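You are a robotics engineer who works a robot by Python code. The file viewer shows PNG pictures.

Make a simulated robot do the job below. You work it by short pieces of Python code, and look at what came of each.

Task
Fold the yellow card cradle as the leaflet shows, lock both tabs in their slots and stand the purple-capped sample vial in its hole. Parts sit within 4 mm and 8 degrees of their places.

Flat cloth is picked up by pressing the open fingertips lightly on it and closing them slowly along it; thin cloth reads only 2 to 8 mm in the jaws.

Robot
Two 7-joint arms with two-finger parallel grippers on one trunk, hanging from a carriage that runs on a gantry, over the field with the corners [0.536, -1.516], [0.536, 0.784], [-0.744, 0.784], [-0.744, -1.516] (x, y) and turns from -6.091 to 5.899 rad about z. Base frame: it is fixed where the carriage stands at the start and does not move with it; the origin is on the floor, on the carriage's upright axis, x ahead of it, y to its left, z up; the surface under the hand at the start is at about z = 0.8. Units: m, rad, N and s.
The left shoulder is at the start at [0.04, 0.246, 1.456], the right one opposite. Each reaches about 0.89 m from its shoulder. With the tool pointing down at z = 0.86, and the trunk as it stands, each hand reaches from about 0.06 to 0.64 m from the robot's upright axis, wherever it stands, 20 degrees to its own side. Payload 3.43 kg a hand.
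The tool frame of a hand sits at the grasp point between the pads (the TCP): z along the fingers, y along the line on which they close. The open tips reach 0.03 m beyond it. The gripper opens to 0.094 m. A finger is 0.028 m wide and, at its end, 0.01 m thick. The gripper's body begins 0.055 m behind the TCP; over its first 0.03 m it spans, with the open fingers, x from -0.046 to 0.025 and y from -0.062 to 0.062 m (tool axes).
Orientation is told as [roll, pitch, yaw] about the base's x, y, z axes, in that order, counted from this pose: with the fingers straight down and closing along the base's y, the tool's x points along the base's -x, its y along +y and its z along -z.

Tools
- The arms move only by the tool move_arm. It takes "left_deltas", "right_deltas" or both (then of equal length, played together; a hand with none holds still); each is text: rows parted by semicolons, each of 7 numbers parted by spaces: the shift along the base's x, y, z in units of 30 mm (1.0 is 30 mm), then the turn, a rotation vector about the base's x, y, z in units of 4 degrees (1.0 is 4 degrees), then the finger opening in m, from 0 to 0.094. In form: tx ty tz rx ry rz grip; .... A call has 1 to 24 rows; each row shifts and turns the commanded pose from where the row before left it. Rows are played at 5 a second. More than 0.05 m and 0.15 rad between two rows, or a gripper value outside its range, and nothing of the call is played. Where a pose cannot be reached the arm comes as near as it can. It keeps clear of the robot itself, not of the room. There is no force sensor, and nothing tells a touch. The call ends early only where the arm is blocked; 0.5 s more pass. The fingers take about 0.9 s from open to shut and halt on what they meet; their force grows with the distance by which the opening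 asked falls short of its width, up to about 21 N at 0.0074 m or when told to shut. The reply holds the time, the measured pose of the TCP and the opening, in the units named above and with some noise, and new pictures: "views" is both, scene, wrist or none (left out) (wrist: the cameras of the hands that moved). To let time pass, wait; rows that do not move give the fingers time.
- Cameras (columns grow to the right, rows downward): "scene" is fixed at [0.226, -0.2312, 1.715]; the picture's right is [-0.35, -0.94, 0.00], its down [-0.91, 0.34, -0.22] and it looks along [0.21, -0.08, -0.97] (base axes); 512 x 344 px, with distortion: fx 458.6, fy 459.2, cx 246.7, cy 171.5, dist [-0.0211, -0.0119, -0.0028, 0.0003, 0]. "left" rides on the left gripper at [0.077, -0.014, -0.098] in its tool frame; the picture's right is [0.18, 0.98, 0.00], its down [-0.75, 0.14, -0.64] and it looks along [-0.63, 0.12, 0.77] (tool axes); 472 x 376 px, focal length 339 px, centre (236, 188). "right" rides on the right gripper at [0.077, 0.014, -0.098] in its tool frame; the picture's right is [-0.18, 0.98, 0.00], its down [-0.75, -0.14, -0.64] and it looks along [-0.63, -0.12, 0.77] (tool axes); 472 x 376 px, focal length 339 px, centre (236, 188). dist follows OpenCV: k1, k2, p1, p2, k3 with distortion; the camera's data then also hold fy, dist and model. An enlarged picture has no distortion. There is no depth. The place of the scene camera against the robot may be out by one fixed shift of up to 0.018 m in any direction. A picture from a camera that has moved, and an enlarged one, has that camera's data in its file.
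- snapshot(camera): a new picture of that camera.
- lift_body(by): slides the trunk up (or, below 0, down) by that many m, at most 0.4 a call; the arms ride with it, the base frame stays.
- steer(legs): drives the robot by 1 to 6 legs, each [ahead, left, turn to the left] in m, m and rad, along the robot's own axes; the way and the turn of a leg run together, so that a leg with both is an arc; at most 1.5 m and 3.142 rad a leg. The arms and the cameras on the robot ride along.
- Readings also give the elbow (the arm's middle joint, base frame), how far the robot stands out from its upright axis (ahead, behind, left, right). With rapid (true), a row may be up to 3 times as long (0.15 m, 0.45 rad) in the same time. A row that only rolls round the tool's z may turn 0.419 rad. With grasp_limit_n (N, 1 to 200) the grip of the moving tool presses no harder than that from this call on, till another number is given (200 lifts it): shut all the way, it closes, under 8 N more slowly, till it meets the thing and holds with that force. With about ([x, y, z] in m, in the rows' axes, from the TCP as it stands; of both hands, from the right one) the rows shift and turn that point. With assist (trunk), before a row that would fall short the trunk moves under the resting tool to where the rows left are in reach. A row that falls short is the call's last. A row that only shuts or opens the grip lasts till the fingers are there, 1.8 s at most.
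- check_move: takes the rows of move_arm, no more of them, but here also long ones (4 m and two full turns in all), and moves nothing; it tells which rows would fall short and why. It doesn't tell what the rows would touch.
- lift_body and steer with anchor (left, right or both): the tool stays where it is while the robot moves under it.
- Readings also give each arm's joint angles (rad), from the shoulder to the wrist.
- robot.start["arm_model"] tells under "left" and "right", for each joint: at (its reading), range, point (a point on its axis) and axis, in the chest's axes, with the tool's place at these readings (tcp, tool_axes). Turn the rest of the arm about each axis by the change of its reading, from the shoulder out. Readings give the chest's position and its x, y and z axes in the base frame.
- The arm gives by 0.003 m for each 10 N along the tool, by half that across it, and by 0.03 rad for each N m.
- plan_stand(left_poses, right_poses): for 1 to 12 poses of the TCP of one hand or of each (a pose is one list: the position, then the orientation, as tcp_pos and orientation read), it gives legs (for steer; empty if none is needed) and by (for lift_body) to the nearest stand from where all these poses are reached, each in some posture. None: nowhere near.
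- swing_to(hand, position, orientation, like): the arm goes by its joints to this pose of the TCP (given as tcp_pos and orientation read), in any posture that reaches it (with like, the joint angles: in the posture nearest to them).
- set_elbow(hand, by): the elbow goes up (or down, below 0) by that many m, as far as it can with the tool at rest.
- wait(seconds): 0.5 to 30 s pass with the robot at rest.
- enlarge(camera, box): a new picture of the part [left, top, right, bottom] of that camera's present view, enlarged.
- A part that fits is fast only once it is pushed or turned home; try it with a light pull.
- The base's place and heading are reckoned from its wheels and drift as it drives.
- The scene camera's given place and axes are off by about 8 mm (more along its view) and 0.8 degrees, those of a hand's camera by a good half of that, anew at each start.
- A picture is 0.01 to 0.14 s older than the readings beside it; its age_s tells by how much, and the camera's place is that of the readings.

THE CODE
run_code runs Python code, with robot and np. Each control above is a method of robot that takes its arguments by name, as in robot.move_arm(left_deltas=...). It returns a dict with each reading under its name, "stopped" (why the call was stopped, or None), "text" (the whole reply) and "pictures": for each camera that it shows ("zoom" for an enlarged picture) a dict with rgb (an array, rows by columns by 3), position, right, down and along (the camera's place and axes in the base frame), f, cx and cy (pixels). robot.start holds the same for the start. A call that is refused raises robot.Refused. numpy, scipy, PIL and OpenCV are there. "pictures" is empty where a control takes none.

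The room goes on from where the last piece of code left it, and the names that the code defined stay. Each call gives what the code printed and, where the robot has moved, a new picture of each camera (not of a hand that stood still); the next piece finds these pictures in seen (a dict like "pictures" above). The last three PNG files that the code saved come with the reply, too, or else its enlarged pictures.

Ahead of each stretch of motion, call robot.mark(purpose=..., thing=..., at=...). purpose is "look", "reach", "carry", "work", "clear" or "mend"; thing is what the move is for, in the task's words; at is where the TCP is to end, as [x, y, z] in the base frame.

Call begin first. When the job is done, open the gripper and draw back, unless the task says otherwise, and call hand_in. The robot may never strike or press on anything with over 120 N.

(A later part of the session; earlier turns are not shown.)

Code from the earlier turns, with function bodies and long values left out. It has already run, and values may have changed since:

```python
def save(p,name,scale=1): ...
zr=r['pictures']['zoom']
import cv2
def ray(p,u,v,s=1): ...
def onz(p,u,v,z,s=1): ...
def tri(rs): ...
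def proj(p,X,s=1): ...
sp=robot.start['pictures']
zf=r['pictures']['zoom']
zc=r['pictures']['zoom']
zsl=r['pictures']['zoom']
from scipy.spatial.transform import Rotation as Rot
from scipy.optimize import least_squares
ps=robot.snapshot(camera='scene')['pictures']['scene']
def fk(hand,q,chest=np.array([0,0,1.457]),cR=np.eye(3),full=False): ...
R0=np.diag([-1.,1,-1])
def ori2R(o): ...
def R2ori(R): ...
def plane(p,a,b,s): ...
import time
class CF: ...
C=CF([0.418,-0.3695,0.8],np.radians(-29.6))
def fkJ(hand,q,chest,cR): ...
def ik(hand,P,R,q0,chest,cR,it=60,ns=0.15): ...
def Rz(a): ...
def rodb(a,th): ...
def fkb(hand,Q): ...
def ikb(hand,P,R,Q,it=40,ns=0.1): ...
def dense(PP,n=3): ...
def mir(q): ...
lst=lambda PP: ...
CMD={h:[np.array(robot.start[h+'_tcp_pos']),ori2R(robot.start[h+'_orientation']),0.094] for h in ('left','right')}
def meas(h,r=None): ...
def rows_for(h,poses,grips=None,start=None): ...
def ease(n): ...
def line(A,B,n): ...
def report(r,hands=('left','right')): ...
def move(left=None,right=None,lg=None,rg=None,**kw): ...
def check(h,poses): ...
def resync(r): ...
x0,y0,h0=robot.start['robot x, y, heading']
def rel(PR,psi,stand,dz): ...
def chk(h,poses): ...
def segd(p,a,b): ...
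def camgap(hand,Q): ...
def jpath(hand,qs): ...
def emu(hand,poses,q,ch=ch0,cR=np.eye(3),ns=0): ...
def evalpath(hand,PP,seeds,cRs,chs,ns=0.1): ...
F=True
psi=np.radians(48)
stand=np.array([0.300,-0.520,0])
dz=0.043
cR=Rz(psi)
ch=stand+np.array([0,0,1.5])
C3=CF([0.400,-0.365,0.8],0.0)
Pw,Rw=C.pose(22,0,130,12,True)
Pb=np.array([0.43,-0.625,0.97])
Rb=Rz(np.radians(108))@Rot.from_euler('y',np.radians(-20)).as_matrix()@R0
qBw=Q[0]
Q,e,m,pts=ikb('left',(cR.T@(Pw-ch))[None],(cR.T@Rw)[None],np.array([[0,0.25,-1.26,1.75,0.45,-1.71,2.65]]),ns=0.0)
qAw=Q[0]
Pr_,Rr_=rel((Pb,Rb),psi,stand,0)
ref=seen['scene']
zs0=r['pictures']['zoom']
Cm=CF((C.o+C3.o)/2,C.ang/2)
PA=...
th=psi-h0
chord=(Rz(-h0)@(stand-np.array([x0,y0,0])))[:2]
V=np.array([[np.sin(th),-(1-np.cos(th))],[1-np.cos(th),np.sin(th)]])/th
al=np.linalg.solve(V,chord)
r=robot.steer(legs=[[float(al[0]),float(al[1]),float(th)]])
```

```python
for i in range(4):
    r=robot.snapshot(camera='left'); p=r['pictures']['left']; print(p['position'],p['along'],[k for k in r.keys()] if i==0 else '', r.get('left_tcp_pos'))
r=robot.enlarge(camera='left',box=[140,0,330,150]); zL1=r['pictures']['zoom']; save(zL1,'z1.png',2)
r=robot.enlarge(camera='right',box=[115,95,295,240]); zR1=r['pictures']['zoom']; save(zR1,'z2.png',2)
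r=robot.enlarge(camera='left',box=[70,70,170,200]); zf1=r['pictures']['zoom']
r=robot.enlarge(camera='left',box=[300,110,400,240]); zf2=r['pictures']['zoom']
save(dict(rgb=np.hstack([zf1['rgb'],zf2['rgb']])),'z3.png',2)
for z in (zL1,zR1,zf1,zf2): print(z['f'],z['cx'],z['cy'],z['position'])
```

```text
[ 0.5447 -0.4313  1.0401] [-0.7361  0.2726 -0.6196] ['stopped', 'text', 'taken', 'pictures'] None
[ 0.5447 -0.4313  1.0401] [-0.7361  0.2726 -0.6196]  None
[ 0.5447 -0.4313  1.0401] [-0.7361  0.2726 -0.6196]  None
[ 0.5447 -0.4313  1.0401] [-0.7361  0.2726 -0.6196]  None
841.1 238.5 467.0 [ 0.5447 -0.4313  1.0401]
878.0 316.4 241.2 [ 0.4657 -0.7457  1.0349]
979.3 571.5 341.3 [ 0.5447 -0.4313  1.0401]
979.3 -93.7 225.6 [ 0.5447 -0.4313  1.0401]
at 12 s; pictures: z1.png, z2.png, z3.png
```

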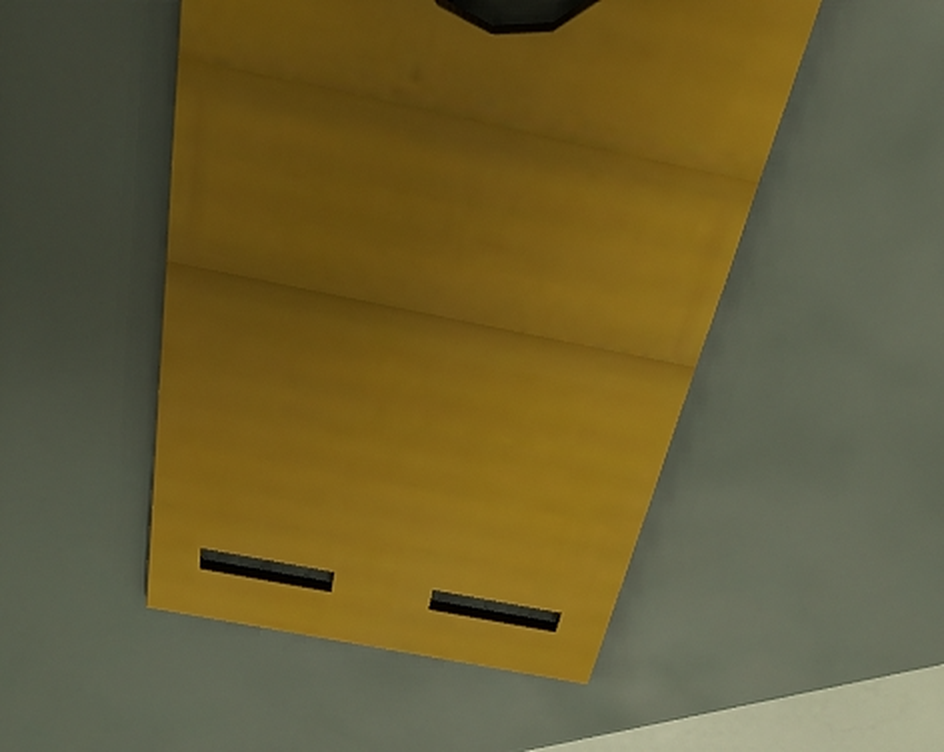

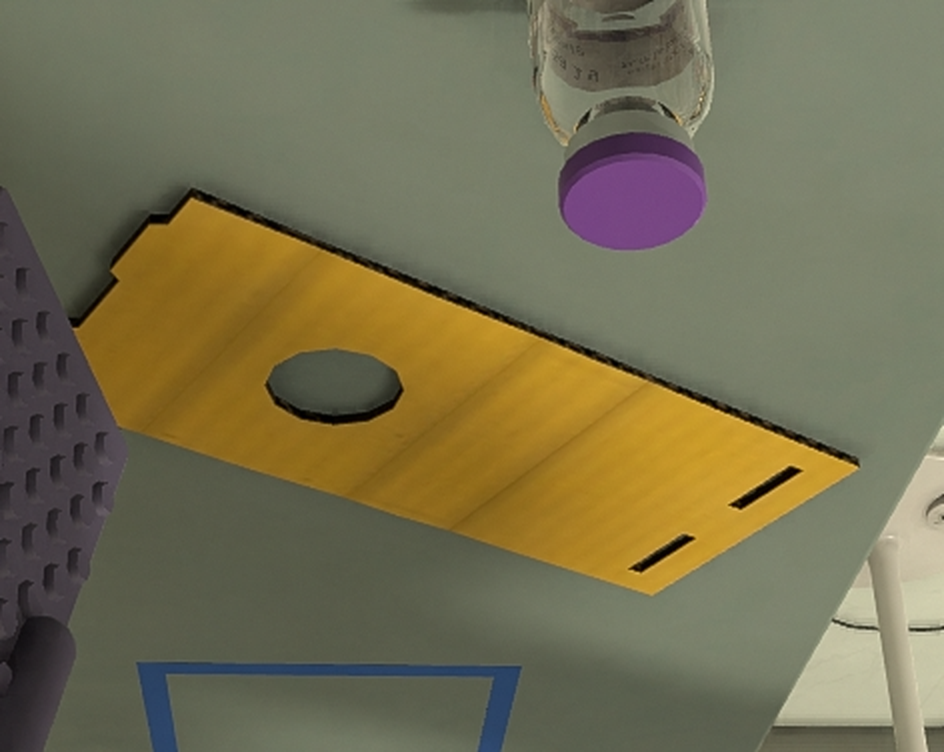

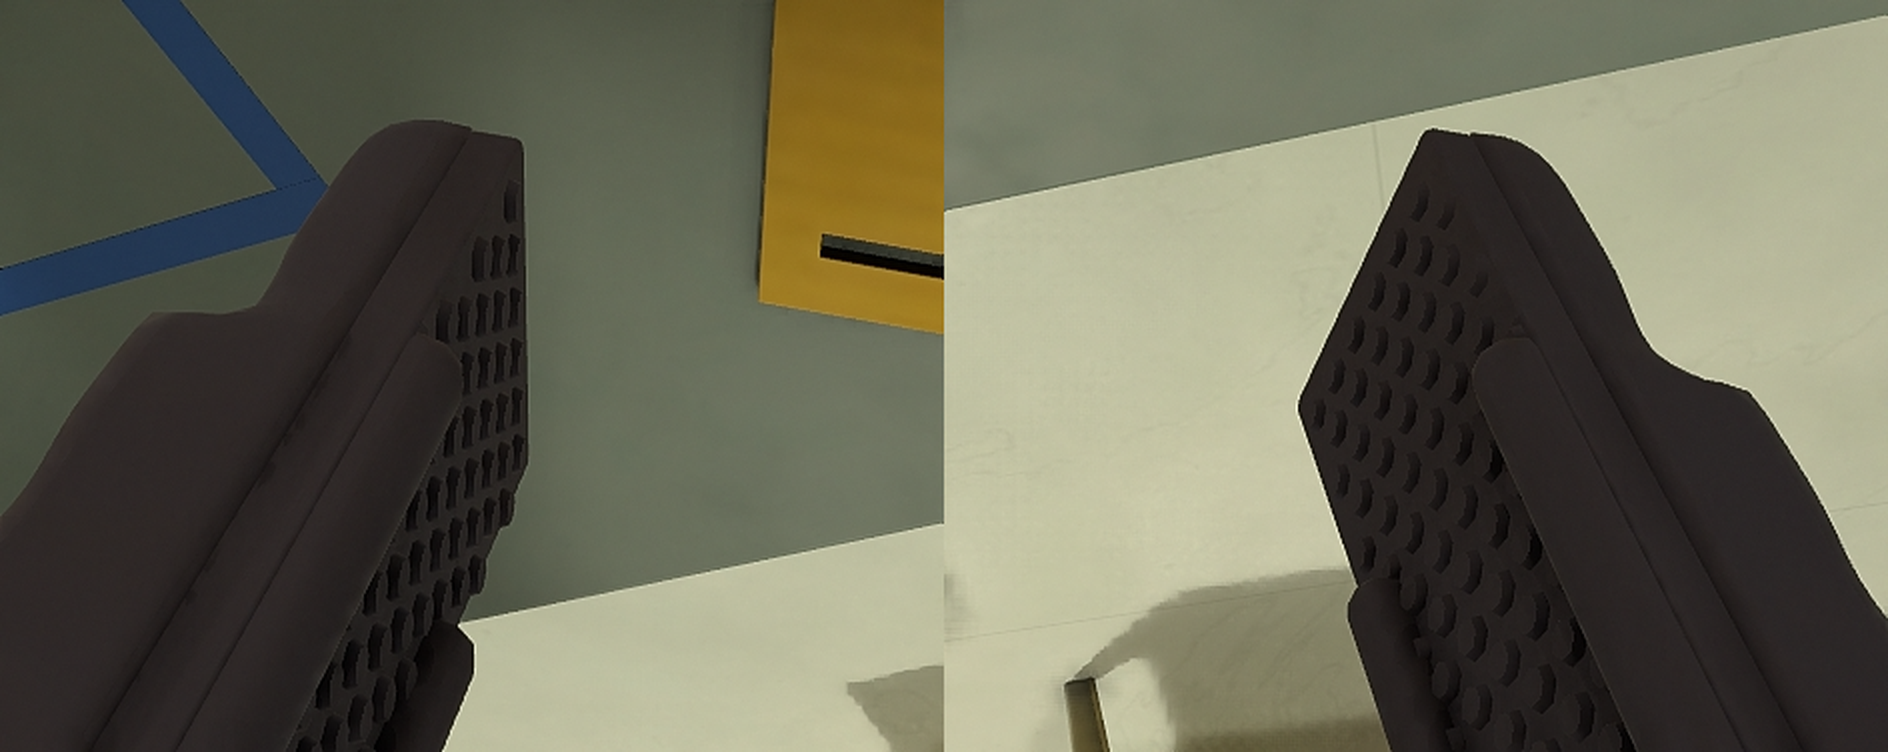

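```python
NOM={'left':(np.array([0.077,-0.014,-0.098]),),'right':(np.array([0.077,0.014,-0.098]),)}
# nominal camera axes in the tool frame
def camR(p): 
    M=np.column_stack([p['right'],p['down'],p['along']]); U,_,Vt=np.linalg.svd(M); return U@Vt
NR={h:ori2R(robot.start[h+'_orientation']).T@camR(sp[h]) for h in ('left','right')}
NR['left']=np.column_stack([[0.1838,0.983,0],[-0.7530,0.1408,-0.6428],[-0.6318,0.1181,0.766]]); NR['right']=np.column_stack([[-0.1838,0.983,0],[-0.7530,-0.1408,-0.6428],[-0.6318,-0.1181,0.766]])
def toolpose(h,p):
    R=camR(p)@NR[h].T; return p['position']-R@NOM[h][0],R
print(toolpose('left',zL1)[0],meas('left')[0],toolpose('right',zR1)[0],meas('right')[0])
PRI={}
def addp(n,v,s): PRI[n]=(np.atleast_1d(np.array(v,float)),np.atleast_1d(np.array(s,float))*np.ones(np.size(v)))
for n,v,s in (('W',84,3),('Lb',70,3),('h',31,3),('l',56,3),('f',28,3),('tl',3,1),('t',2.8,1),('s0',-61,3),('s1',-56,3),('va',9,3),('vb',32,3),('uh',59,3),('ta',12,3),('tb',29,3),('hn',0.5,0.02),('zt',800,8),('xw',14,0.7),('yw',48.5,2),('zw',30,0.7)): addp(n,v,s)
addp('cam_left',np.zeros(6),[3,3,3,.4,.4,.4]); addp('cam_right',np.zeros(6),[3,3,3,.4,.4,.4]); addp('cam_scene',np.zeros(6),[12,12,15,.8,.8,.8]); addp('drift',np.zeros(3),[10,10,1])
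addp('E0',[418,-370,-29.6,0,0,0,0],[30,30,10,1e-3,1e-3,1e-3,1e-3])
OBS=[]
def cardpt(x,ep,name):
    g=lambda k:x[k][0]; W,t=g('W')/2,g('t'); h,l,f=g('h'),g('l'),g('f')
    n=0
    if isinstance(name,str) and name.endswith('_'): n=-t; name=name[:-1]
    if isinstance(name,str):
        sg=1 if name[-1]=='L' else -1; k=name[:-1]
        pan,r,v={'B':(0,-g('Lb'),W),'c1':(0,0,W),'w0':(1,0,W),'c2':(1,h,W),'l0':(2,0,W),'c3':(2,l,W),'f0':(3,0,W),'F':(3,f,W),'hol':(2,g('uh')-h,0),
         'sio':(0,g('s1'),g('vb')),'sii':(0,g('s1'),g('va')),'soo':(0,g('s0'),g('vb')),'soi':(0,g('s0'),g('va')),'to':(3,f+g('tl'),g('tb')),'ti':(3,f+g('tl'),g('ta'))}[k]; v*=sg
    else: pan,r,v,n=name
    E=x[ep]; hn=g('hn')*t; p=np.array([0,t-hn+E[6]]); a=0
    if pan==0: a=0
    for j in range(1,pan+1):
        if j>1: p=p+[h,l][j-2]*np.array([np.cos(a),np.sin(a)])
        a+=np.radians(E[2+j])
    p=p+r*np.array([np.cos(a),np.sin(a)])+(n+hn)*np.array([-np.sin(a),np.cos(a)])
    c,s=np.cos(np.radians(E[2])),np.sin(np.radians(E[2]))
    return np.array([E[0]+c*p[0]-s*v,E[1]+s*p[0]+c*v,g('zt')+p[1]])/1000
def truecam(x,cam,p,vid=None,pre=False):
    R=camR(p);P=np.array(p['position']);e=x['cam_'+cam]
    if vid is not None and vid in x:
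        d=x[vid]; P=P+d[:3]/1000; R=cv2.Rodrigues(np.radians(d[3:]))[0]@R
    P=P+R@e[:3]/1000; R=R@cv2.Rodrigues(np.radians(e[3:]))[0]
    if pre:
        d=x['drift']; Rd=Rz(np.radians(d[2])); c=np.array([0.42,-0.37,0]); P=Rd@(P-c)+c+np.r_[d[:2]/1000,0]; R=Rd@R
    q=dict(p); q.update(position=P,right=R[:,0],down=R[:,1],along=R[:,2]); return q
def addobs(cam,p,vid,ep,pts,pre=False,s=2,sig=1.5):
    if cam!='scene' and vid not in PRI: addp(vid,np.zeros(6),[.4,.4,.4,.05,.05,.05])
    OBS.append((cam,{k:v for k,v in p.items() if k!='rgb'},vid,ep,pts,pre,s,sig))
XS={}
def solve(verbose=True,free=None):
    names=[n for n in PRI if free is None or n in free]; x0_=np.concatenate([XS.get(n,PRI[n][0]) for n in names])
    def unpack(v):
        x={n:XS.get(n,PRI[n][0]) for n in PRI};i=0
        for n in names: k=len(PRI[n][0]); x[n]=v[i:i+k]; i+=k
        return x
    use=[o for o in OBS if free is None or o[3] in free]
    def res(v,show=False):
        x=unpack(v); out=[(x[n]-PRI[n][0])/PRI[n][1] for n in names]
        for cam,p,vid,ep,pts,pre,s,sig in use:
            rr=[]
            if ep=='finger':
                q=truecam(x,cam,p); P,R=toolpose(cam,p)
                for (sx,sy,gw),uv in pts.items(): rr.append(proj(q,P+R@np.array([sx*x['xw'][0],sy*(x['yw'][0]-(94-gw)/2),x['zw'][0]])/1000,s)-uv)
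            else:
                q=truecam(x,cam,p,vid,pre)
                for k,uv in pts.items(): rr.append(proj(q,cardpt(x,ep,k),s)-uv)
            rr=np.array(rr); out.append(rr.ravel()/sig)
            if show: print(' ',cam,vid,ep,'rms',np.sqrt((rr**2).mean()).round(2),'worst',list(pts)[np.abs(rr).max(1).argmax()],np.abs(rr).max().round(1))
        return np.concatenate(out)
    s_=least_squares(res,x0_,loss='soft_l1',f_scale=2.5,x_scale=np.concatenate([np.minimum(PRI[n][1],3) for n in names])); XS.update(unpack(s_.x))
    if verbose:
        res(s_.x,True); sd=np.sqrt(np.diag(np.linalg.inv(s_.jac.T@s_.jac))); i=0; line_=[]
        for n in names:
            k=len(PRI[n][0])
            if k==1: line_.append('%s=%.2f(%.2f)'%(n,XS[n][0],sd[i]))
            elif not n.startswith('v'): print(n,XS[n].round(2),'sd',sd[i:i+k].round(2))
            i+=k
        print(' '.join(line_))
addobs('left',zL1,'vL1','E0',dict(BL=(148,606),BR=(587,684),c1L=(168,262),c1R=(695,368),c2L=(178,57),c2R=(758,183),sioL=(200,548),siiL=(334,572),soiL=(331,591),sooL=(200,568),siiR=(434,590),sioR=(561,613),sooR=(556,631),soiR=(429,609)))
addobs('right',zR1,'vR1','E0',{'FR':(194,196),'FR_':(192,188),'BR':(859,466),'BR_':(858,459),'BL':(653,595),'c1R':(648,383),'c1L':(449,528),'c2R':(540,340),'c2L':(347,497),'c3R':(318,247),'holL':(334,386)})
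addobs('scene',zs0,None,'E0',dict(BL=(163,622),BR=(435,660),FL=(248,53),FR=(510,90),c1L=(197,402),c1R=(463,441),c2L=(214,305),c2R=(477,345),c3L=(237,138),c3R=(499,177),holL=(355,240),sioL=(199,574),siiL=(277,585),soiL=(275,600),sooL=(198,589),siiR=(334,595),sioR=(412,606),sooR=(411,621),soiR=(333,610),toL=(288,48),tiL=(343,56),tiR=(418,67),toR=(474,75)))
addobs('right',zr,'vR0','E0',dict(BL=(762,119),FR=(183,651),FL=(438,729),c1L=(621,385),c1R=(332,279),holL=(387,527),sooR=(459,54),soiR=(550,90),siiR=(542,109),sioR=(452,75),soiL=(618,118),sooL=(704,153),sioL=(697,171),siiL=(609,137)),pre=True)
addobs('right',zc,'vR0','E0',dict(FR=(147,494),FL=(678,658),c3R=(216,322),c3L=(763,497),toR=(219,537),tiR=(334,571),tiL=(485,618),toL=(596,652),holL=(573,239)),pre=True,sig=2)
addobs('right',zsl,'vR0','E0',dict(BL=(903,284),sooR=(183,129),soiR=(399,215),siiR=(378,263),sioR=(163,177),soiL=(561,281),sooL=(767,364),sioL=(744,410),siiL=(539,328)),pre=True,sig=2)
addobs('left',zf1,'vL1','finger',{(1,-1,94):(523,140),(-1,-1,94):(527,463)},sig=3); addobs('left',zf2,'vL1','finger',{(1,1,94):(483,129),(-1,1,94):(354,406)},sig=3)
addobs('right',zf,'vR0','finger',{(1,-1,94):(433,80),(-1,-1,94):(521,270)},sig=3); addobs('right',zr,'vR0','finger',{(1,1,94):(768,442)},sig=3)
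t0=time.time(); solve(); print(time.time()-t0)
```

```text
[ 0.4544 -0.3973  0.9601] [ 0.454  -0.3969  0.9595] [ 0.4445 -0.641   0.9692] [ 0.4458 -0.6391  0.9699]
  left vL1 E0 rms 0.61 worst sioL 2.0
  right vR1 E0 rms 1.21 worst FR 2.5
  scene None E0 rms 0.78 worst c2L 3.0
  right vR0 E0 rms 0.86 worst holL 2.0
  right vR0 E0 rms 0.87 worst FL 1.8
  right vR0 E0 rms 0.65 worst siiL 1.2
  left vL1 finger rms 0.8 worst (1, -1, 94) 1.5
  left vL1 finger rms 0.55 worst (-1, 1, 94) 0.7
  right vR0 finger rms 1.61 worst (1, -1, 94) 2.3
  right vR0 finger rms 1.05 worst (1, 1, 94) 1.2
cam_left [-1.93 -0.59 -2.04  0.34  0.15  0.05] sd [0.66 0.73 1.68 0.21 0.22 0.12]
cam_right [ 1.05 -1.58  6.45  0.36 -0.11 -0.35] sd [0.48 0.6  1.72 0.13 0.16 0.13]
cam_scene [ 0.02 -7.15  2.62  0.24  0.04  0.5 ] sd [6.92 7.14 3.94 0.44 0.42 0.18]
drift [-0.96  1.11 -0.02] sd [1.57 1.2  0.15]
E0 [ 414.31 -369.96  -29.76   -0.     -0.     -0.     -0.  ] sd [0.9  0.74 0.15 0.   0.   0.   0.  ]
W=83.85(0.34) Lb=69.78(0.32) h=31.16(0.23) l=56.16(0.30) f=28.89(0.25) tl=3.40(0.21) t=2.32(0.32) s0=-58.46(0.27) s1=-53.85(0.26) va=9.11(0.08) vb=32.93(0.14) uh=59.14(0.31) ta=12.04(0.19) tb=29.96(0.21) hn=0.50(0.02) zt=798.54(1.15) xw=13.57(0.19) yw=47.72(0.56) zw=29.90(0.68)
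9.571669816970825
at 12 s; pictures: none, as the robot has not moved
```

```python
C=CF([XS['E0'][0]/1000,XS['E0'][1]/1000,0.7995],np.radians(XS['E0'][2]))
a0=15; rc=30-13.57*np.cos(np.radians(a0)); nc=13.57*np.sin(np.radians(a0))
G=C.pose(rc,0,nc,a0,True); pre=(G[0]+np.array([0,0,0.02]),G[1])
robot.mark(purpose='reach',thing='back wall of the yellow card cradle',at=[float(x) for x in G[0]])
r=move(left=line(CMD['left'],pre,8),lg=0.094)
zL2=robot.enlarge(camera='left',box=[100,0,400,239])['pictures']['zoom']; save(zL2,'z1.png',2)
zR2=robot.enlarge(camera='right',box=[115,95,295,240])['pictures']['zoom']; save(zR2,'z2.png',2)
def predict(cam,p,ep,names,s=2):
    q=truecam(XS,cam,p); print({k:tuple(proj(q,cardpt(XS,ep,k),s).round(0).astype(int).tolist()) for k in names})
predict('left',zL2,'E0',['BL','BR','c1L','c1R','c2L','c2R','sioL','siiL','siiR','sioR'])
```

```text
t 13.5 stopped None
left tcp [ 0.4362 -0.3836  0.8515] err mm [ 0.5 -1.4 -0.5] rot err [-0.21 -0.26 -0.17] grip 0.0939 q [-0.007, 0.108, -1.199, 1.4, 0.468, -1.548, 2.498]
chest [0.313, -0.5359, 1.4986] [0.3116, -0.5349, 0.852]
{'BL': (168, 623), 'BR': (547, 674), 'c1L': (161, 387), 'c1R': (656, 467), 'c2L': (156, 224), 'c2R': (730, 327), 'sioL': (212, 586), 'siiL': (328, 602), 'siiR': (415, 614), 'sioR': (526, 630)}
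at 13 s; pictures: scene, left, z1.png, z2.png
```

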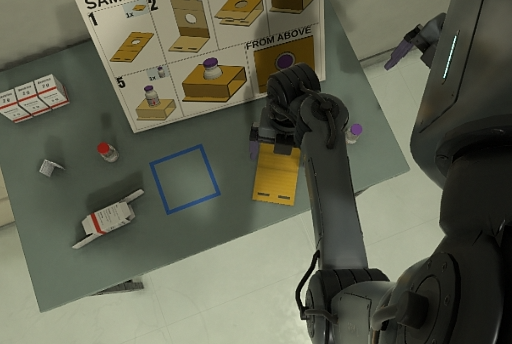

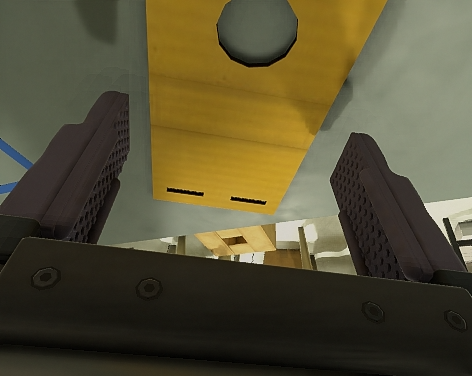

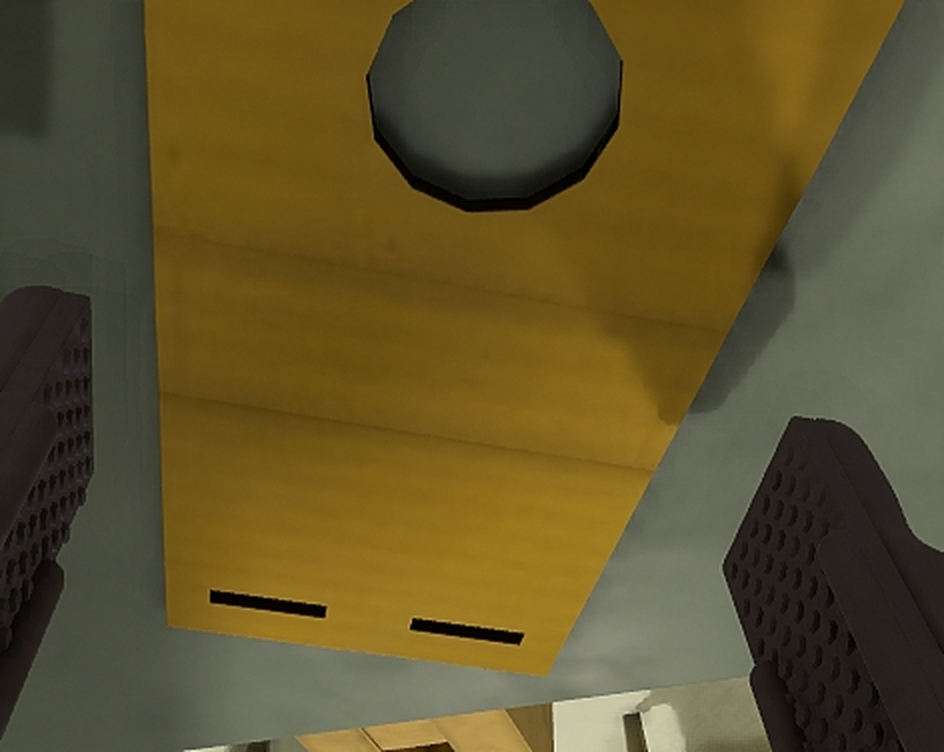

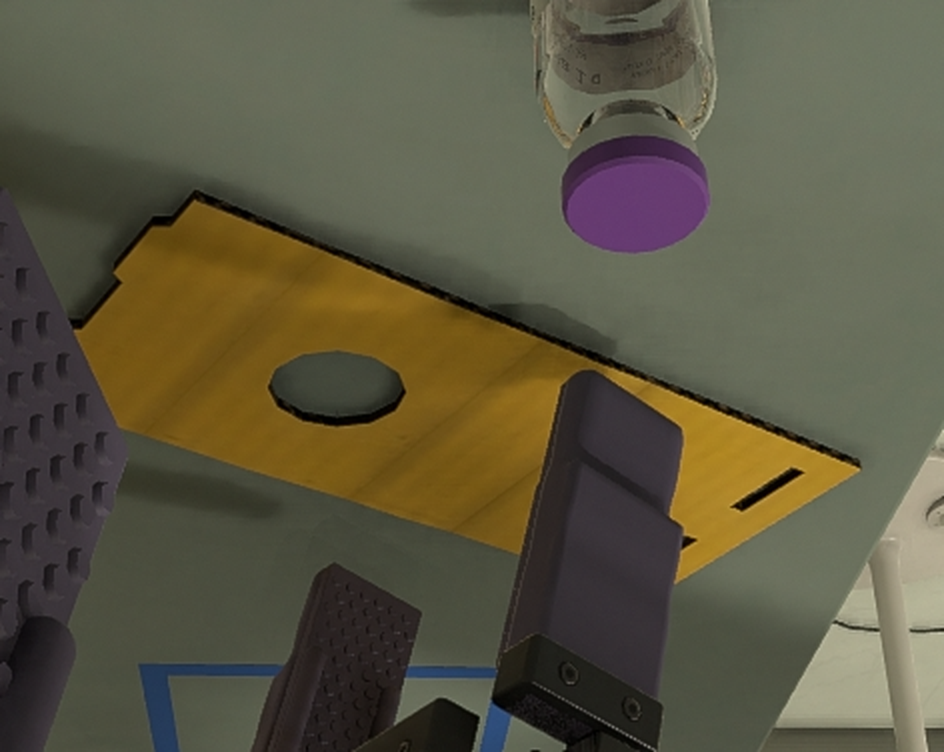

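```python
addobs('left',zL2,'vL2','E0',dict(BL=(168,626),BR=(546,675),c1L=(161,392),c1R=(654,471),c2L=(155,231),c2R=(729,332),sioL=(210,589),siiL=(327,605),sooL=(210,602),soiL=(325,617),siiR=(412,618),sioR=(524,633),soiR=(410,629),sooR=(520,645)))
addobs('right',zR2,'vR2','E0',{'FR':(197,199),'FR_':(195,190),'BR':(860,468),'BR_':(859,460),'holL':(337,388)})
solve()
print(zR1['position'],zR2['position'],meas('right')[0],toolpose('right',zR2)[0])
C=CF([XS['E0'][0]/1000,XS['E0'][1]/1000,XS['zt'][0]/1000],np.radians(XS['E0'][2]))
def tips(h,p,Cf,gw=94):
    P,R=toolpose(h,p); out={}
    for sx in (1,-1):
        for sy in (1,-1): out[(sx,sy)]=Cf.inv(P+R@np.array([sx*.01357,sy*gw/2000,.03])).round(1).tolist()
    return out
print(tips('left',zL2,C)); print('cam-derived',toolpose('left',zL2)[0],'reading',meas('left')[0],'cmd',CMD['left'][0])
P,R=toolpose('left',zL2); q=truecam(XS,'right',zR2,'vR2')
print([proj(q,P+R@np.array([sx*.01357,-.0477,.0299]),2) for sx in (1,-1)])
print('rot err',np.degrees(Rot.from_matrix(R@C.R(15,True).T).as_rotvec()))
```

```text
left vL1 E0 rms 0.62 worst sioL 1.8
  right vR1 E0 rms 1.24 worst c3R 2.6
  scene None E0 rms 0.77 worst c2L 3.0
  right vR0 E0 rms 0.87 worst holL 2.1
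  right vR0 E0 rms 0.94 worst FL 2.0
  right vR0 E0 rms 0.72 worst siiL 1.3
  left vL1 finger rms 0.89 worst (1, -1, 94) 1.6
  left vL1 finger rms 0.5 worst (1, 1, 94) 0.7
  right vR0 finger rms 1.89 worst (1, -1, 94) 3.0
  right vR0 finger rms 1.12 worst (1, 1, 94) 1.3
  left vL2 E0 rms 0.62 worst siiR 1.7
  right vR2 E0 rms 0.73 worst FR 1.9
cam_left [-2.08 -0.97 -2.05  0.21  0.2   0.05] sd [0.5  0.61 1.43 0.15 0.17 0.1 ]
cam_right [ 0.94 -1.67  6.42  0.31 -0.05 -0.38] sd [0.44 0.56 1.51 0.11 0.14 0.11]
cam_scene [ 0.02 -6.51  2.11  0.25  0.04  0.49] sd [6.9  7.08 3.47 0.43 0.42 0.17]
drift [-1.69  1.13 -0.09] sd [1.38 0.96 0.13]
E0 [ 413.84 -369.79  -29.76   -0.     -0.     -0.     -0.  ] sd [0.8  0.5  0.14 0.   0.   0.   0.  ]
W=83.83(0.27) Lb=69.80(0.26) h=31.20(0.19) l=56.14(0.28) f=28.89(0.23) tl=3.41(0.21) t=2.36(0.25) s0=-58.49(0.22) s1=-53.89(0.21) va=9.09(0.07) vb=32.95(0.12) uh=59.19(0.27) ta=12.04(0.19) tb=29.96(0.20) hn=0.50(0.02) zt=798.74(0.96) xw=13.58(0.17) yw=47.71(0.48) zw=29.89(0.68)
[ 0.4657 -0.7457  1.0349] [ 0.4661 -0.7461  1.0349] [ 0.4462 -0.6396  0.9699] [ 0.4449 -0.6414  0.9691]
{(1, 1): [32.1, -47.8, 19.7], (1, -1): [32.2, 46.2, 19.6], (-1, 1): [5.9, -47.8, 26.6], (-1, -1): [6.0, 46.2, 26.5]}
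cam-derived [ 0.4366 -0.3837  0.8509] reading [ 0.4362 -0.3836  0.8515] cmd [ 0.4357 -0.3822  0.852 ]
[array([333.1765, 564.4552]), array([421.1102, 613.7851])]
rot err [-0.1885 -0.2288 -0.0556]
at 13 s; pictures: none, as the robot has not moved
```

```python
BIAS={}
def setbias(h,p):
    P,R=toolpose(h,p); BIAS[h]=(P-CMD[h][0],R@CMD[h][1].T); print(h,'bias',(BIAS[h][0]*1000).round(1),np.degrees(Rot.from_matrix(BIAS[h][1]).as_rotvec()).round(2))
def unb(h,PR): return PR[0]-BIAS[h][0],BIAS[h][1].T@PR[1]
setbias('left',zL2)
G=C.pose(rc,0,nc-0.7,a0,True)
r=move(left=line(CMD['left'],unb('left',G),6),lg=0.094)
zL3=robot.enlarge(camera='left',box=[100,0,400,239])['pictures']['zoom']; save(zL3,'z1.png',2)
zR3=robot.enlarge(camera='right',box=[195,145,275,209])['pictures']['zoom']; save(zR3,'z2.png',2)
print(tips('left',zL3,C)); print('lag',(toolpose('left',zL3)[0]-G[0])*1000)
predict('left',zL3,'E0',['BL','BR','c1L','c1R','c2L','c2R','sioL','siiL','siiR','sioR'])
```

```text
left bias [ 0.9 -1.5 -1.1] [-0.19 -0.23 -0.06]
t 14.8 stopped None
left tcp [ 0.4367 -0.3794  0.8323] err mm [2.3 1.1 0.7] rot err [-0.21  0.06 -0.14] grip 0.0939 q [-0.014, 0.079, -1.169, 1.319, 0.456, -1.496, 2.485]
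chest [0.3128, -0.5358, 1.4987] [0.3116, -0.5349, 0.852]
{(1, 1): [30.5, -45.2, 2.0], (1, -1): [30.5, 48.8, 1.9], (-1, 1): [4.3, -45.2, 9.1], (-1, -1): [4.3, 48.8, 9.0]}
lag [1.421  1.3191 2.7088]
{'BL': (166, 690), 'BR': (562, 740), 'c1L': (157, 465), 'c1R': (684, 545), 'c2L': (150, 305), 'c2R': (768, 410), 'sioL': (211, 656), 'siiL': (333, 672), 'siiR': (424, 684), 'sioR': (541, 699)}
at 15 s; pictures: scene, left, z1.png, z2.png
```

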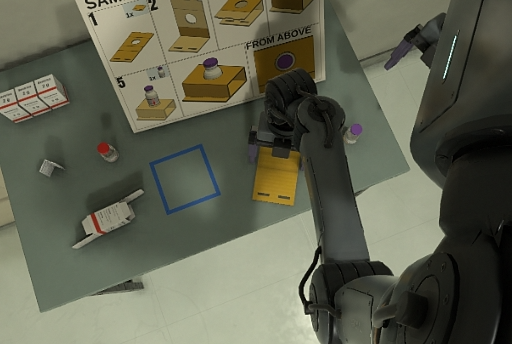

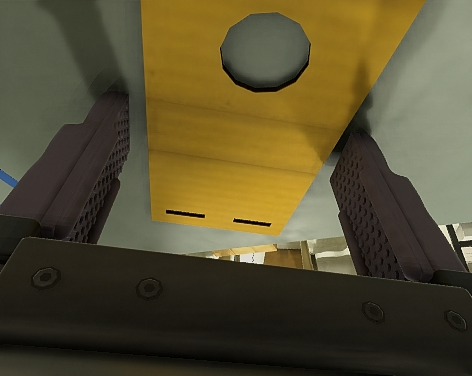

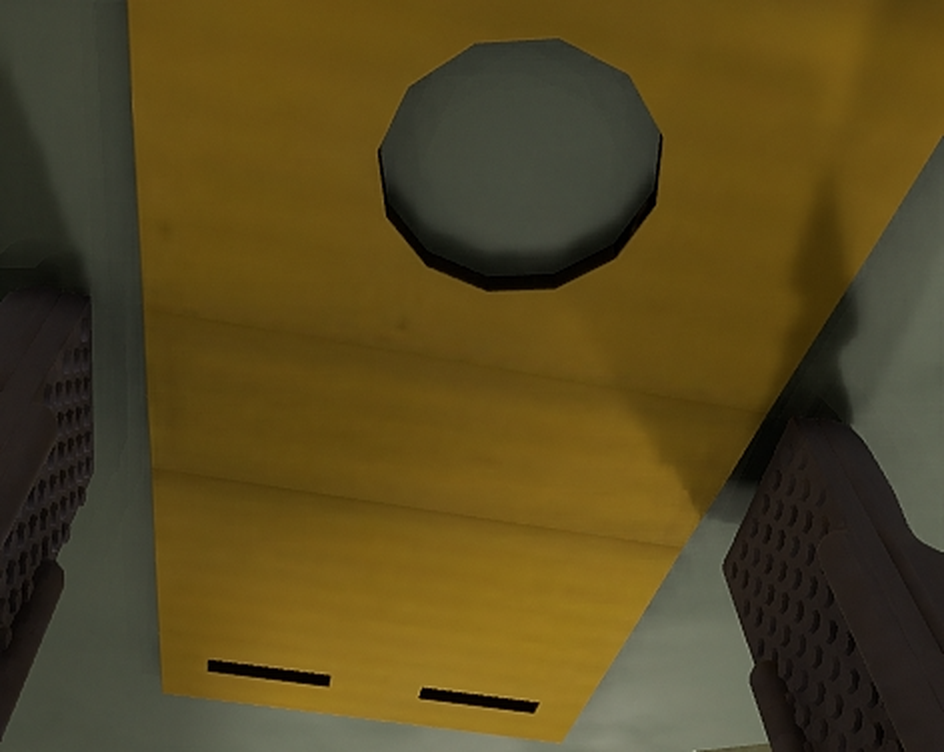

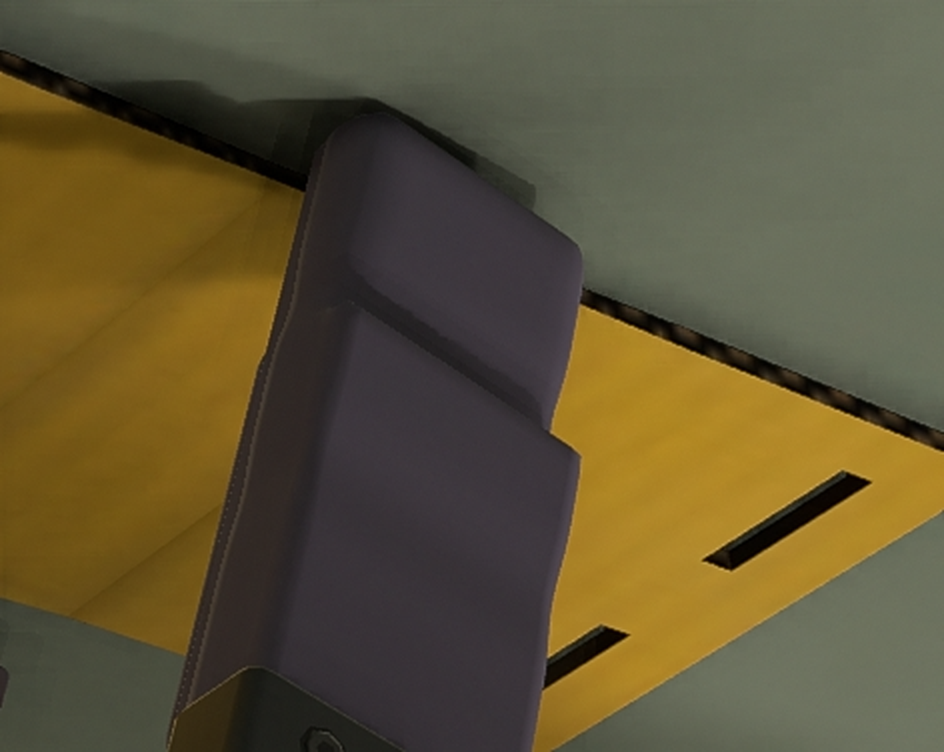

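```python
addobs('left',zL3,'vL3','E0',dict(BL=(165,693),BR=(563,742),c1L=(153,467),c1R=(681,549),c2L=(146,309),c2R=(768,413),sioL=(208,659),siiL=(330,675),sooL=(208,671),soiL=(329,687),siiR=(422,687),sioR=(539,702),soiR=(419,698),sooR=(535,713)))
T=(CMD['left'][0]+np.array([0,0,-0.0015])-0.001*C.v,CMD['left'][1])
r=move(left=[T],lg=0.094)
zL4=robot.enlarge(camera='left',box=[100,0,400,239])['pictures']['zoom']; save(zL4,'z1.png',2)
zR4=robot.enlarge(camera='right',box=[195,145,275,209])['pictures']['zoom']; save(zR4,'z2.png',2)
print(tips('left',zL4,C)); print('lag',(toolpose('left',zL4)[0]-CMD['left'][0])*1000)
```

```text
t 15.3 stopped None
left tcp [ 0.4365 -0.3797  0.8322] err mm [2.6 1.7 2.1] rot err [-0.17 -0.09 -0.17] grip 0.0935 q [-0.014, 0.08, -1.171, 1.321, 0.457, -1.492, 2.487]
chest [0.313, -0.5355, 1.4988] [0.3116, -0.5348, 0.852]
{(1, 1): [30.4, -45.4, 1.8], (1, -1): [30.4, 48.6, 1.9], (-1, 1): [4.2, -45.4, 8.8], (-1, -1): [4.2, 48.6, 9.0]}
lag [2.5744 0.4675 2.9332]
at 15 s; pictures: scene, z1.png, z2.png
```

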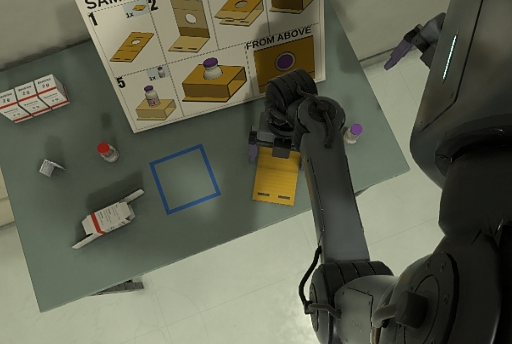

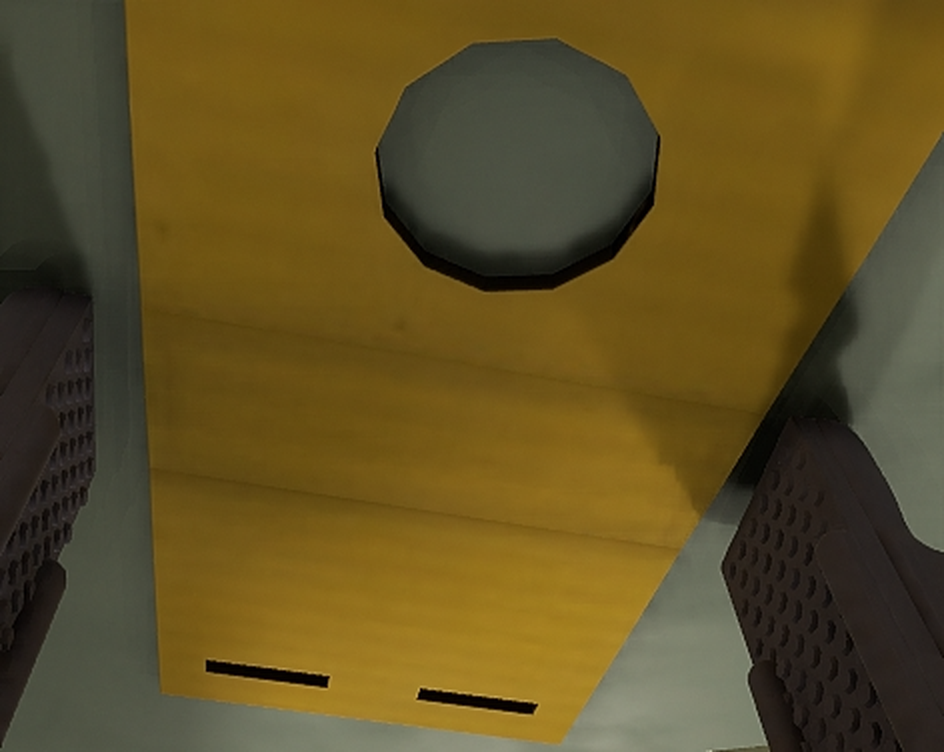

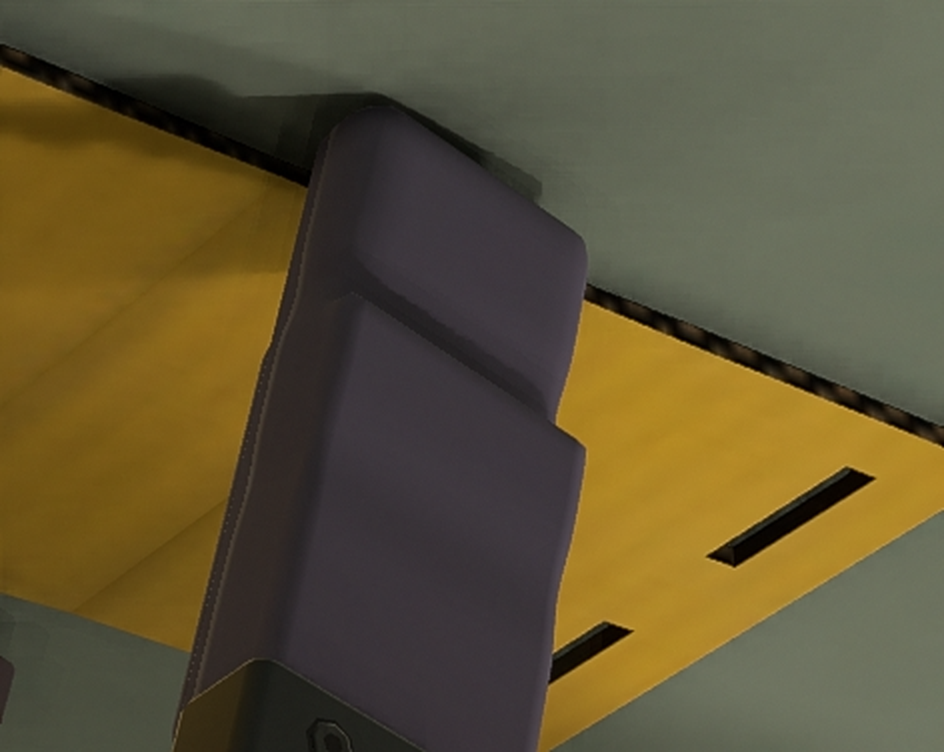

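```python
robot.mark(purpose='reach',thing='back wall of the yellow card cradle',at=[float(x) for x in meas('left')[0]])
T=(CMD['left'][0]+np.array([0,0,0.002]),CMD['left'][1])
r=move(left=[T,T,T],lg=[0.094,0.06,0.06],grasp_limit_n=12)
zL5=robot.enlarge(camera='left',box=[100,0,400,239])['pictures']['zoom']; save(zL5,'z1.png',2)
zR5=robot.enlarge(camera='right',box=[195,145,275,209])['pictures']['zoom']; save(zR5,'z2.png',2)
print(tips('left',zL5,C,r['left_grip_width']*1000)); print('lag',(toolpose('left',zL5)[0]-CMD['left'][0])*1000)
```

```text
t 16.7 stopped None
left tcp [ 0.4349 -0.3829  0.833 ] err mm [ 1.  -1.5  0.9] rot err [-0.17 -0.09 -0.17] grip 0.0828 q [-0.016, 0.082, -1.175, 1.323, 0.461, -1.494, 2.489]
chest [0.3129, -0.5359, 1.4986] [0.3116, -0.5349, 0.852]
{(1, 1): [30.2, -42.2, 1.2], (1, -1): [30.0, 40.6, 1.1], (-1, 1): [4.0, -42.3, 8.3], (-1, -1): [3.8, 40.6, 8.2]}
lag [ 1.1466 -1.3912  0.2399]
at 17 s; pictures: scene, left, z1.png, z2.png
```

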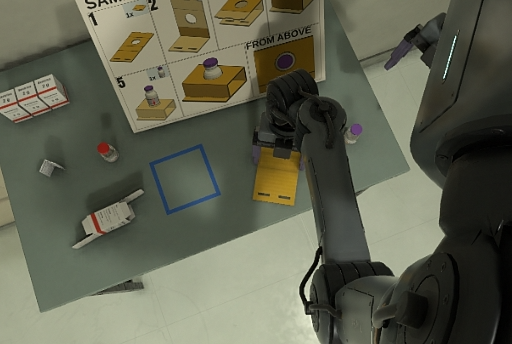

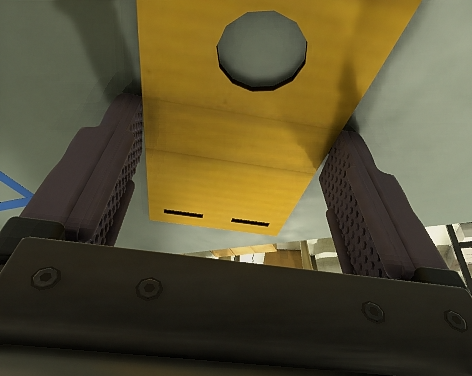

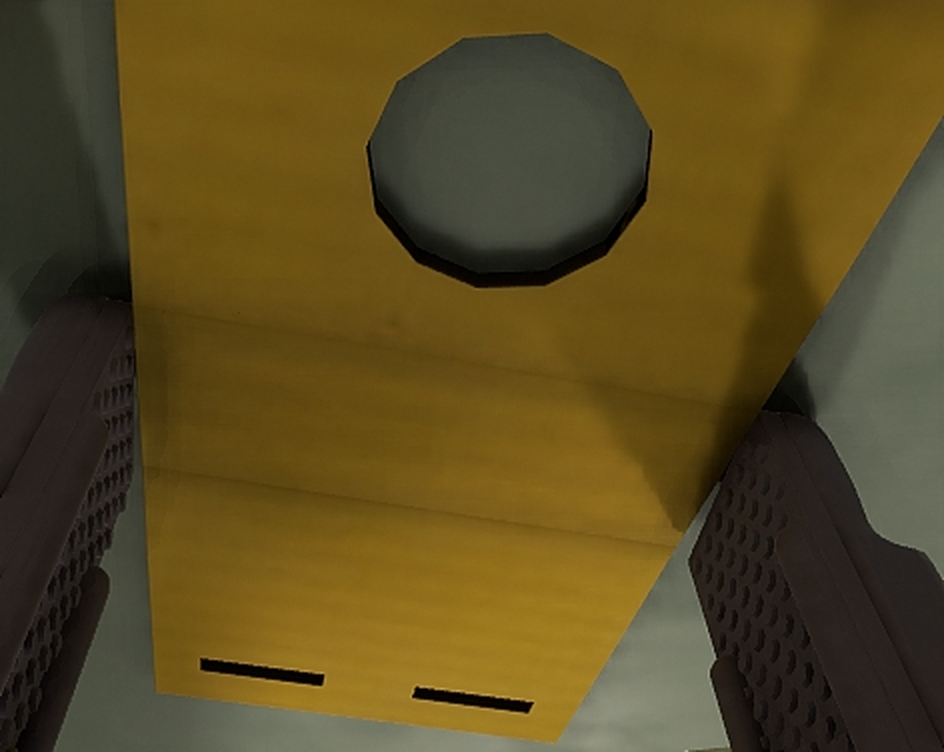

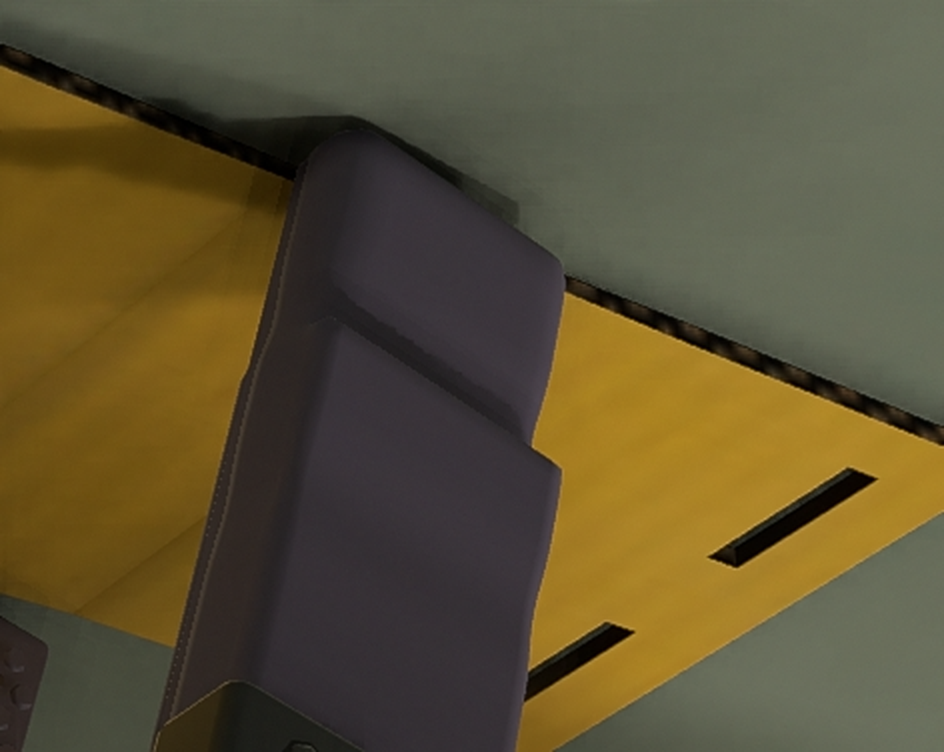

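```python
PRI['zt']=(np.array([799.6]),np.array([0.5])); solve(verbose=False); print({k:XS[k].round(2) for k in ('zt','E0','cam_left','cam_right','W','t','Lb','h','l','f')})
zt=XS['zt'][0]/1000
qL=truecam(XS,'left',zL1,'vL1'); qR=truecam(XS,'right',zR1,'vR1')
print('edge',onz(qL,525,751,zt,2),onz(qL,943,664,zt,2),onz(qR,943,425,zt,2),onz(qR,768,751,zt,2))
qs=truecam(XS,'scene',ps); print('scene edge',onz(qs,122,937,zt,3),onz(qs,1185,530,zt,3),'leaflet',onz(qs,402,398,zt,3),onz(qs,976,238,zt,3))
C=CF([XS['E0'][0]/1000,XS['E0'][1]/1000,zt],np.radians(XS['E0'][2]))
setbias('left',zL5); BIAS['left']=(np.array([0.0011,-0.0012,-0.0003]),BIAS['left'][1])
Pg,Rg=toolpose('left',zL5); gC=C.inv(Pg); print('tcp in card',gC)
C3=CF([0.400,-0.366,zt],0.0)
def frame_at(th):
    s=np.clip(th/80,0,1); s=0.5*s+0.5*(3*s*s-2*s**3); return CF(C.o+(C3.o-C.o)*s,C.ang+(C3.ang-C.ang)*s)
def wallpose(th,lift=1.0,Cf=None):
    Cf=Cf or frame_at(th); Rw_=Rot.from_rotvec(-np.radians(th)*Cf.v).as_matrix()@Rz(Cf.ang-C.ang)
    return Cf.P(0,0,1.25+lift)+Rw_@(Pg-C.P(0,0,1.25)),Rw_@Rg
body=np.array([[x,y,z] for x in (-.046,.025) for y in (-.062,.062) for z in (-.055,-.085)])
for th in (30,60,70,80,90,101):
    P,R=wallpose(th); B=P+body@R.T; lo=B[B[:,2]<zt+0.012]; fin=P+np.array([[-.014,0,.03],[-.016,0,-.03],[-.016,0,-.055]])@R.T
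    print(th,P,'body min z',((B[:,2].min()-zt)*1000).round(1),'max x of low corners',lo[:,0].max().round(4) if len(lo) else None,'finger z',((fin[:,2]-zt)*1000).round(1))
ths=np.linspace(0,101,24)[1:]
print(chk('left',[unb('left',wallpose(t)) for t in ths]))
```

```text
{'zt': array([799.43]), 'E0': array([ 414.08, -369.8 ,  -29.78,   -0.  ,   -0.  ,   -0.  ,   -0.  ]), 'cam_left': array([-1.92, -0.89, -2.13,  0.19,  0.15,  0.06]), 'cam_right': array([ 1.05, -1.69,  6.39,  0.24, -0.09, -0.41]), 'W': array([83.72]), 't': array([2.36]), 'Lb': array([69.71]), 'h': array([31.14]), 'l': array([56.13]), 'f': array([28.87])}
edge [ 0.3164 -0.3539  0.7994] [ 0.3162 -0.4366  0.7994] [ 0.3153 -0.3888  0.7994] [ 0.3115 -0.1745  0.7994]
scene edge [0.3157 0.1622 0.7994] [ 0.3137 -0.5883  0.7994] leaflet [ 0.5959 -0.119   0.7994] [ 0.562  -0.5398  0.7994]
left bias [ 1.1 -1.4  0.2] [-0.19 -0.1   0.09]
tcp in card [24.6119 -0.8668 32.9571]
30 [ 0.4141 -0.3711  0.8414] body min z 83.2 max x of low corners None finger z [ 9.4 66.9 91.1]
60 [ 0.3877 -0.366   0.8388] body min z 45.7 max x of low corners None finger z [ 8.3 49.4 67.1]
70 [ 0.3798 -0.3663  0.8357] body min z 30.0 max x of low corners None finger z [ 7.5 40.4 54.8]
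80 [ 0.373  -0.3669  0.8314] body min z 13.5 max x of low corners None finger z [ 6.6 30.2 40.8]
90 [ 0.3683 -0.3669  0.8263] body min z -3.4 max x of low corners 0.3033 finger z [ 5.5 19.2 25.8]
101 [ 0.3642 -0.3669  0.8198] body min z -21.7 max x of low corners 0.3061 finger z [4.2 6.6 8.3]
every row is in reach
at 17 s; pictures: scene
```

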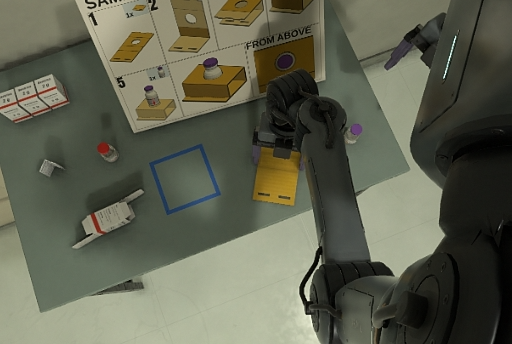

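```python
robot.mark(purpose='work',thing='fold the back wall of the yellow card cradle',at=[float(x) for x in wallpose(101)[0]])
ths=35*ease(9)
r=move(left=[unb('left',wallpose(t,lift=min(1,t/10))) for t in ths],lg=0.06)
zL6=robot.enlarge(camera='left',box=[100,0,400,239])['pictures']['zoom']; save(zL6,'z1.png',2)
zR6=robot.enlarge(camera='right',box=[130,120,310,280])['pictures']['zoom']; save(zR6,'z2.png',2)
```

```text
t 18.9 stopped None
left tcp [ 0.4083 -0.3684  0.843 ] err mm [-0.4  0.   0.9] rot err [0.06 0.37 0.13] grip 0.0827 q [-0.545, 0.068, -0.44, 1.676, -0.101, -0.902, 2.468]
chest [0.3129, -0.5358, 1.4983] [0.3116, -0.5349, 0.852]
at 19 s; pictures: scene, left, z1.png, z2.png
```

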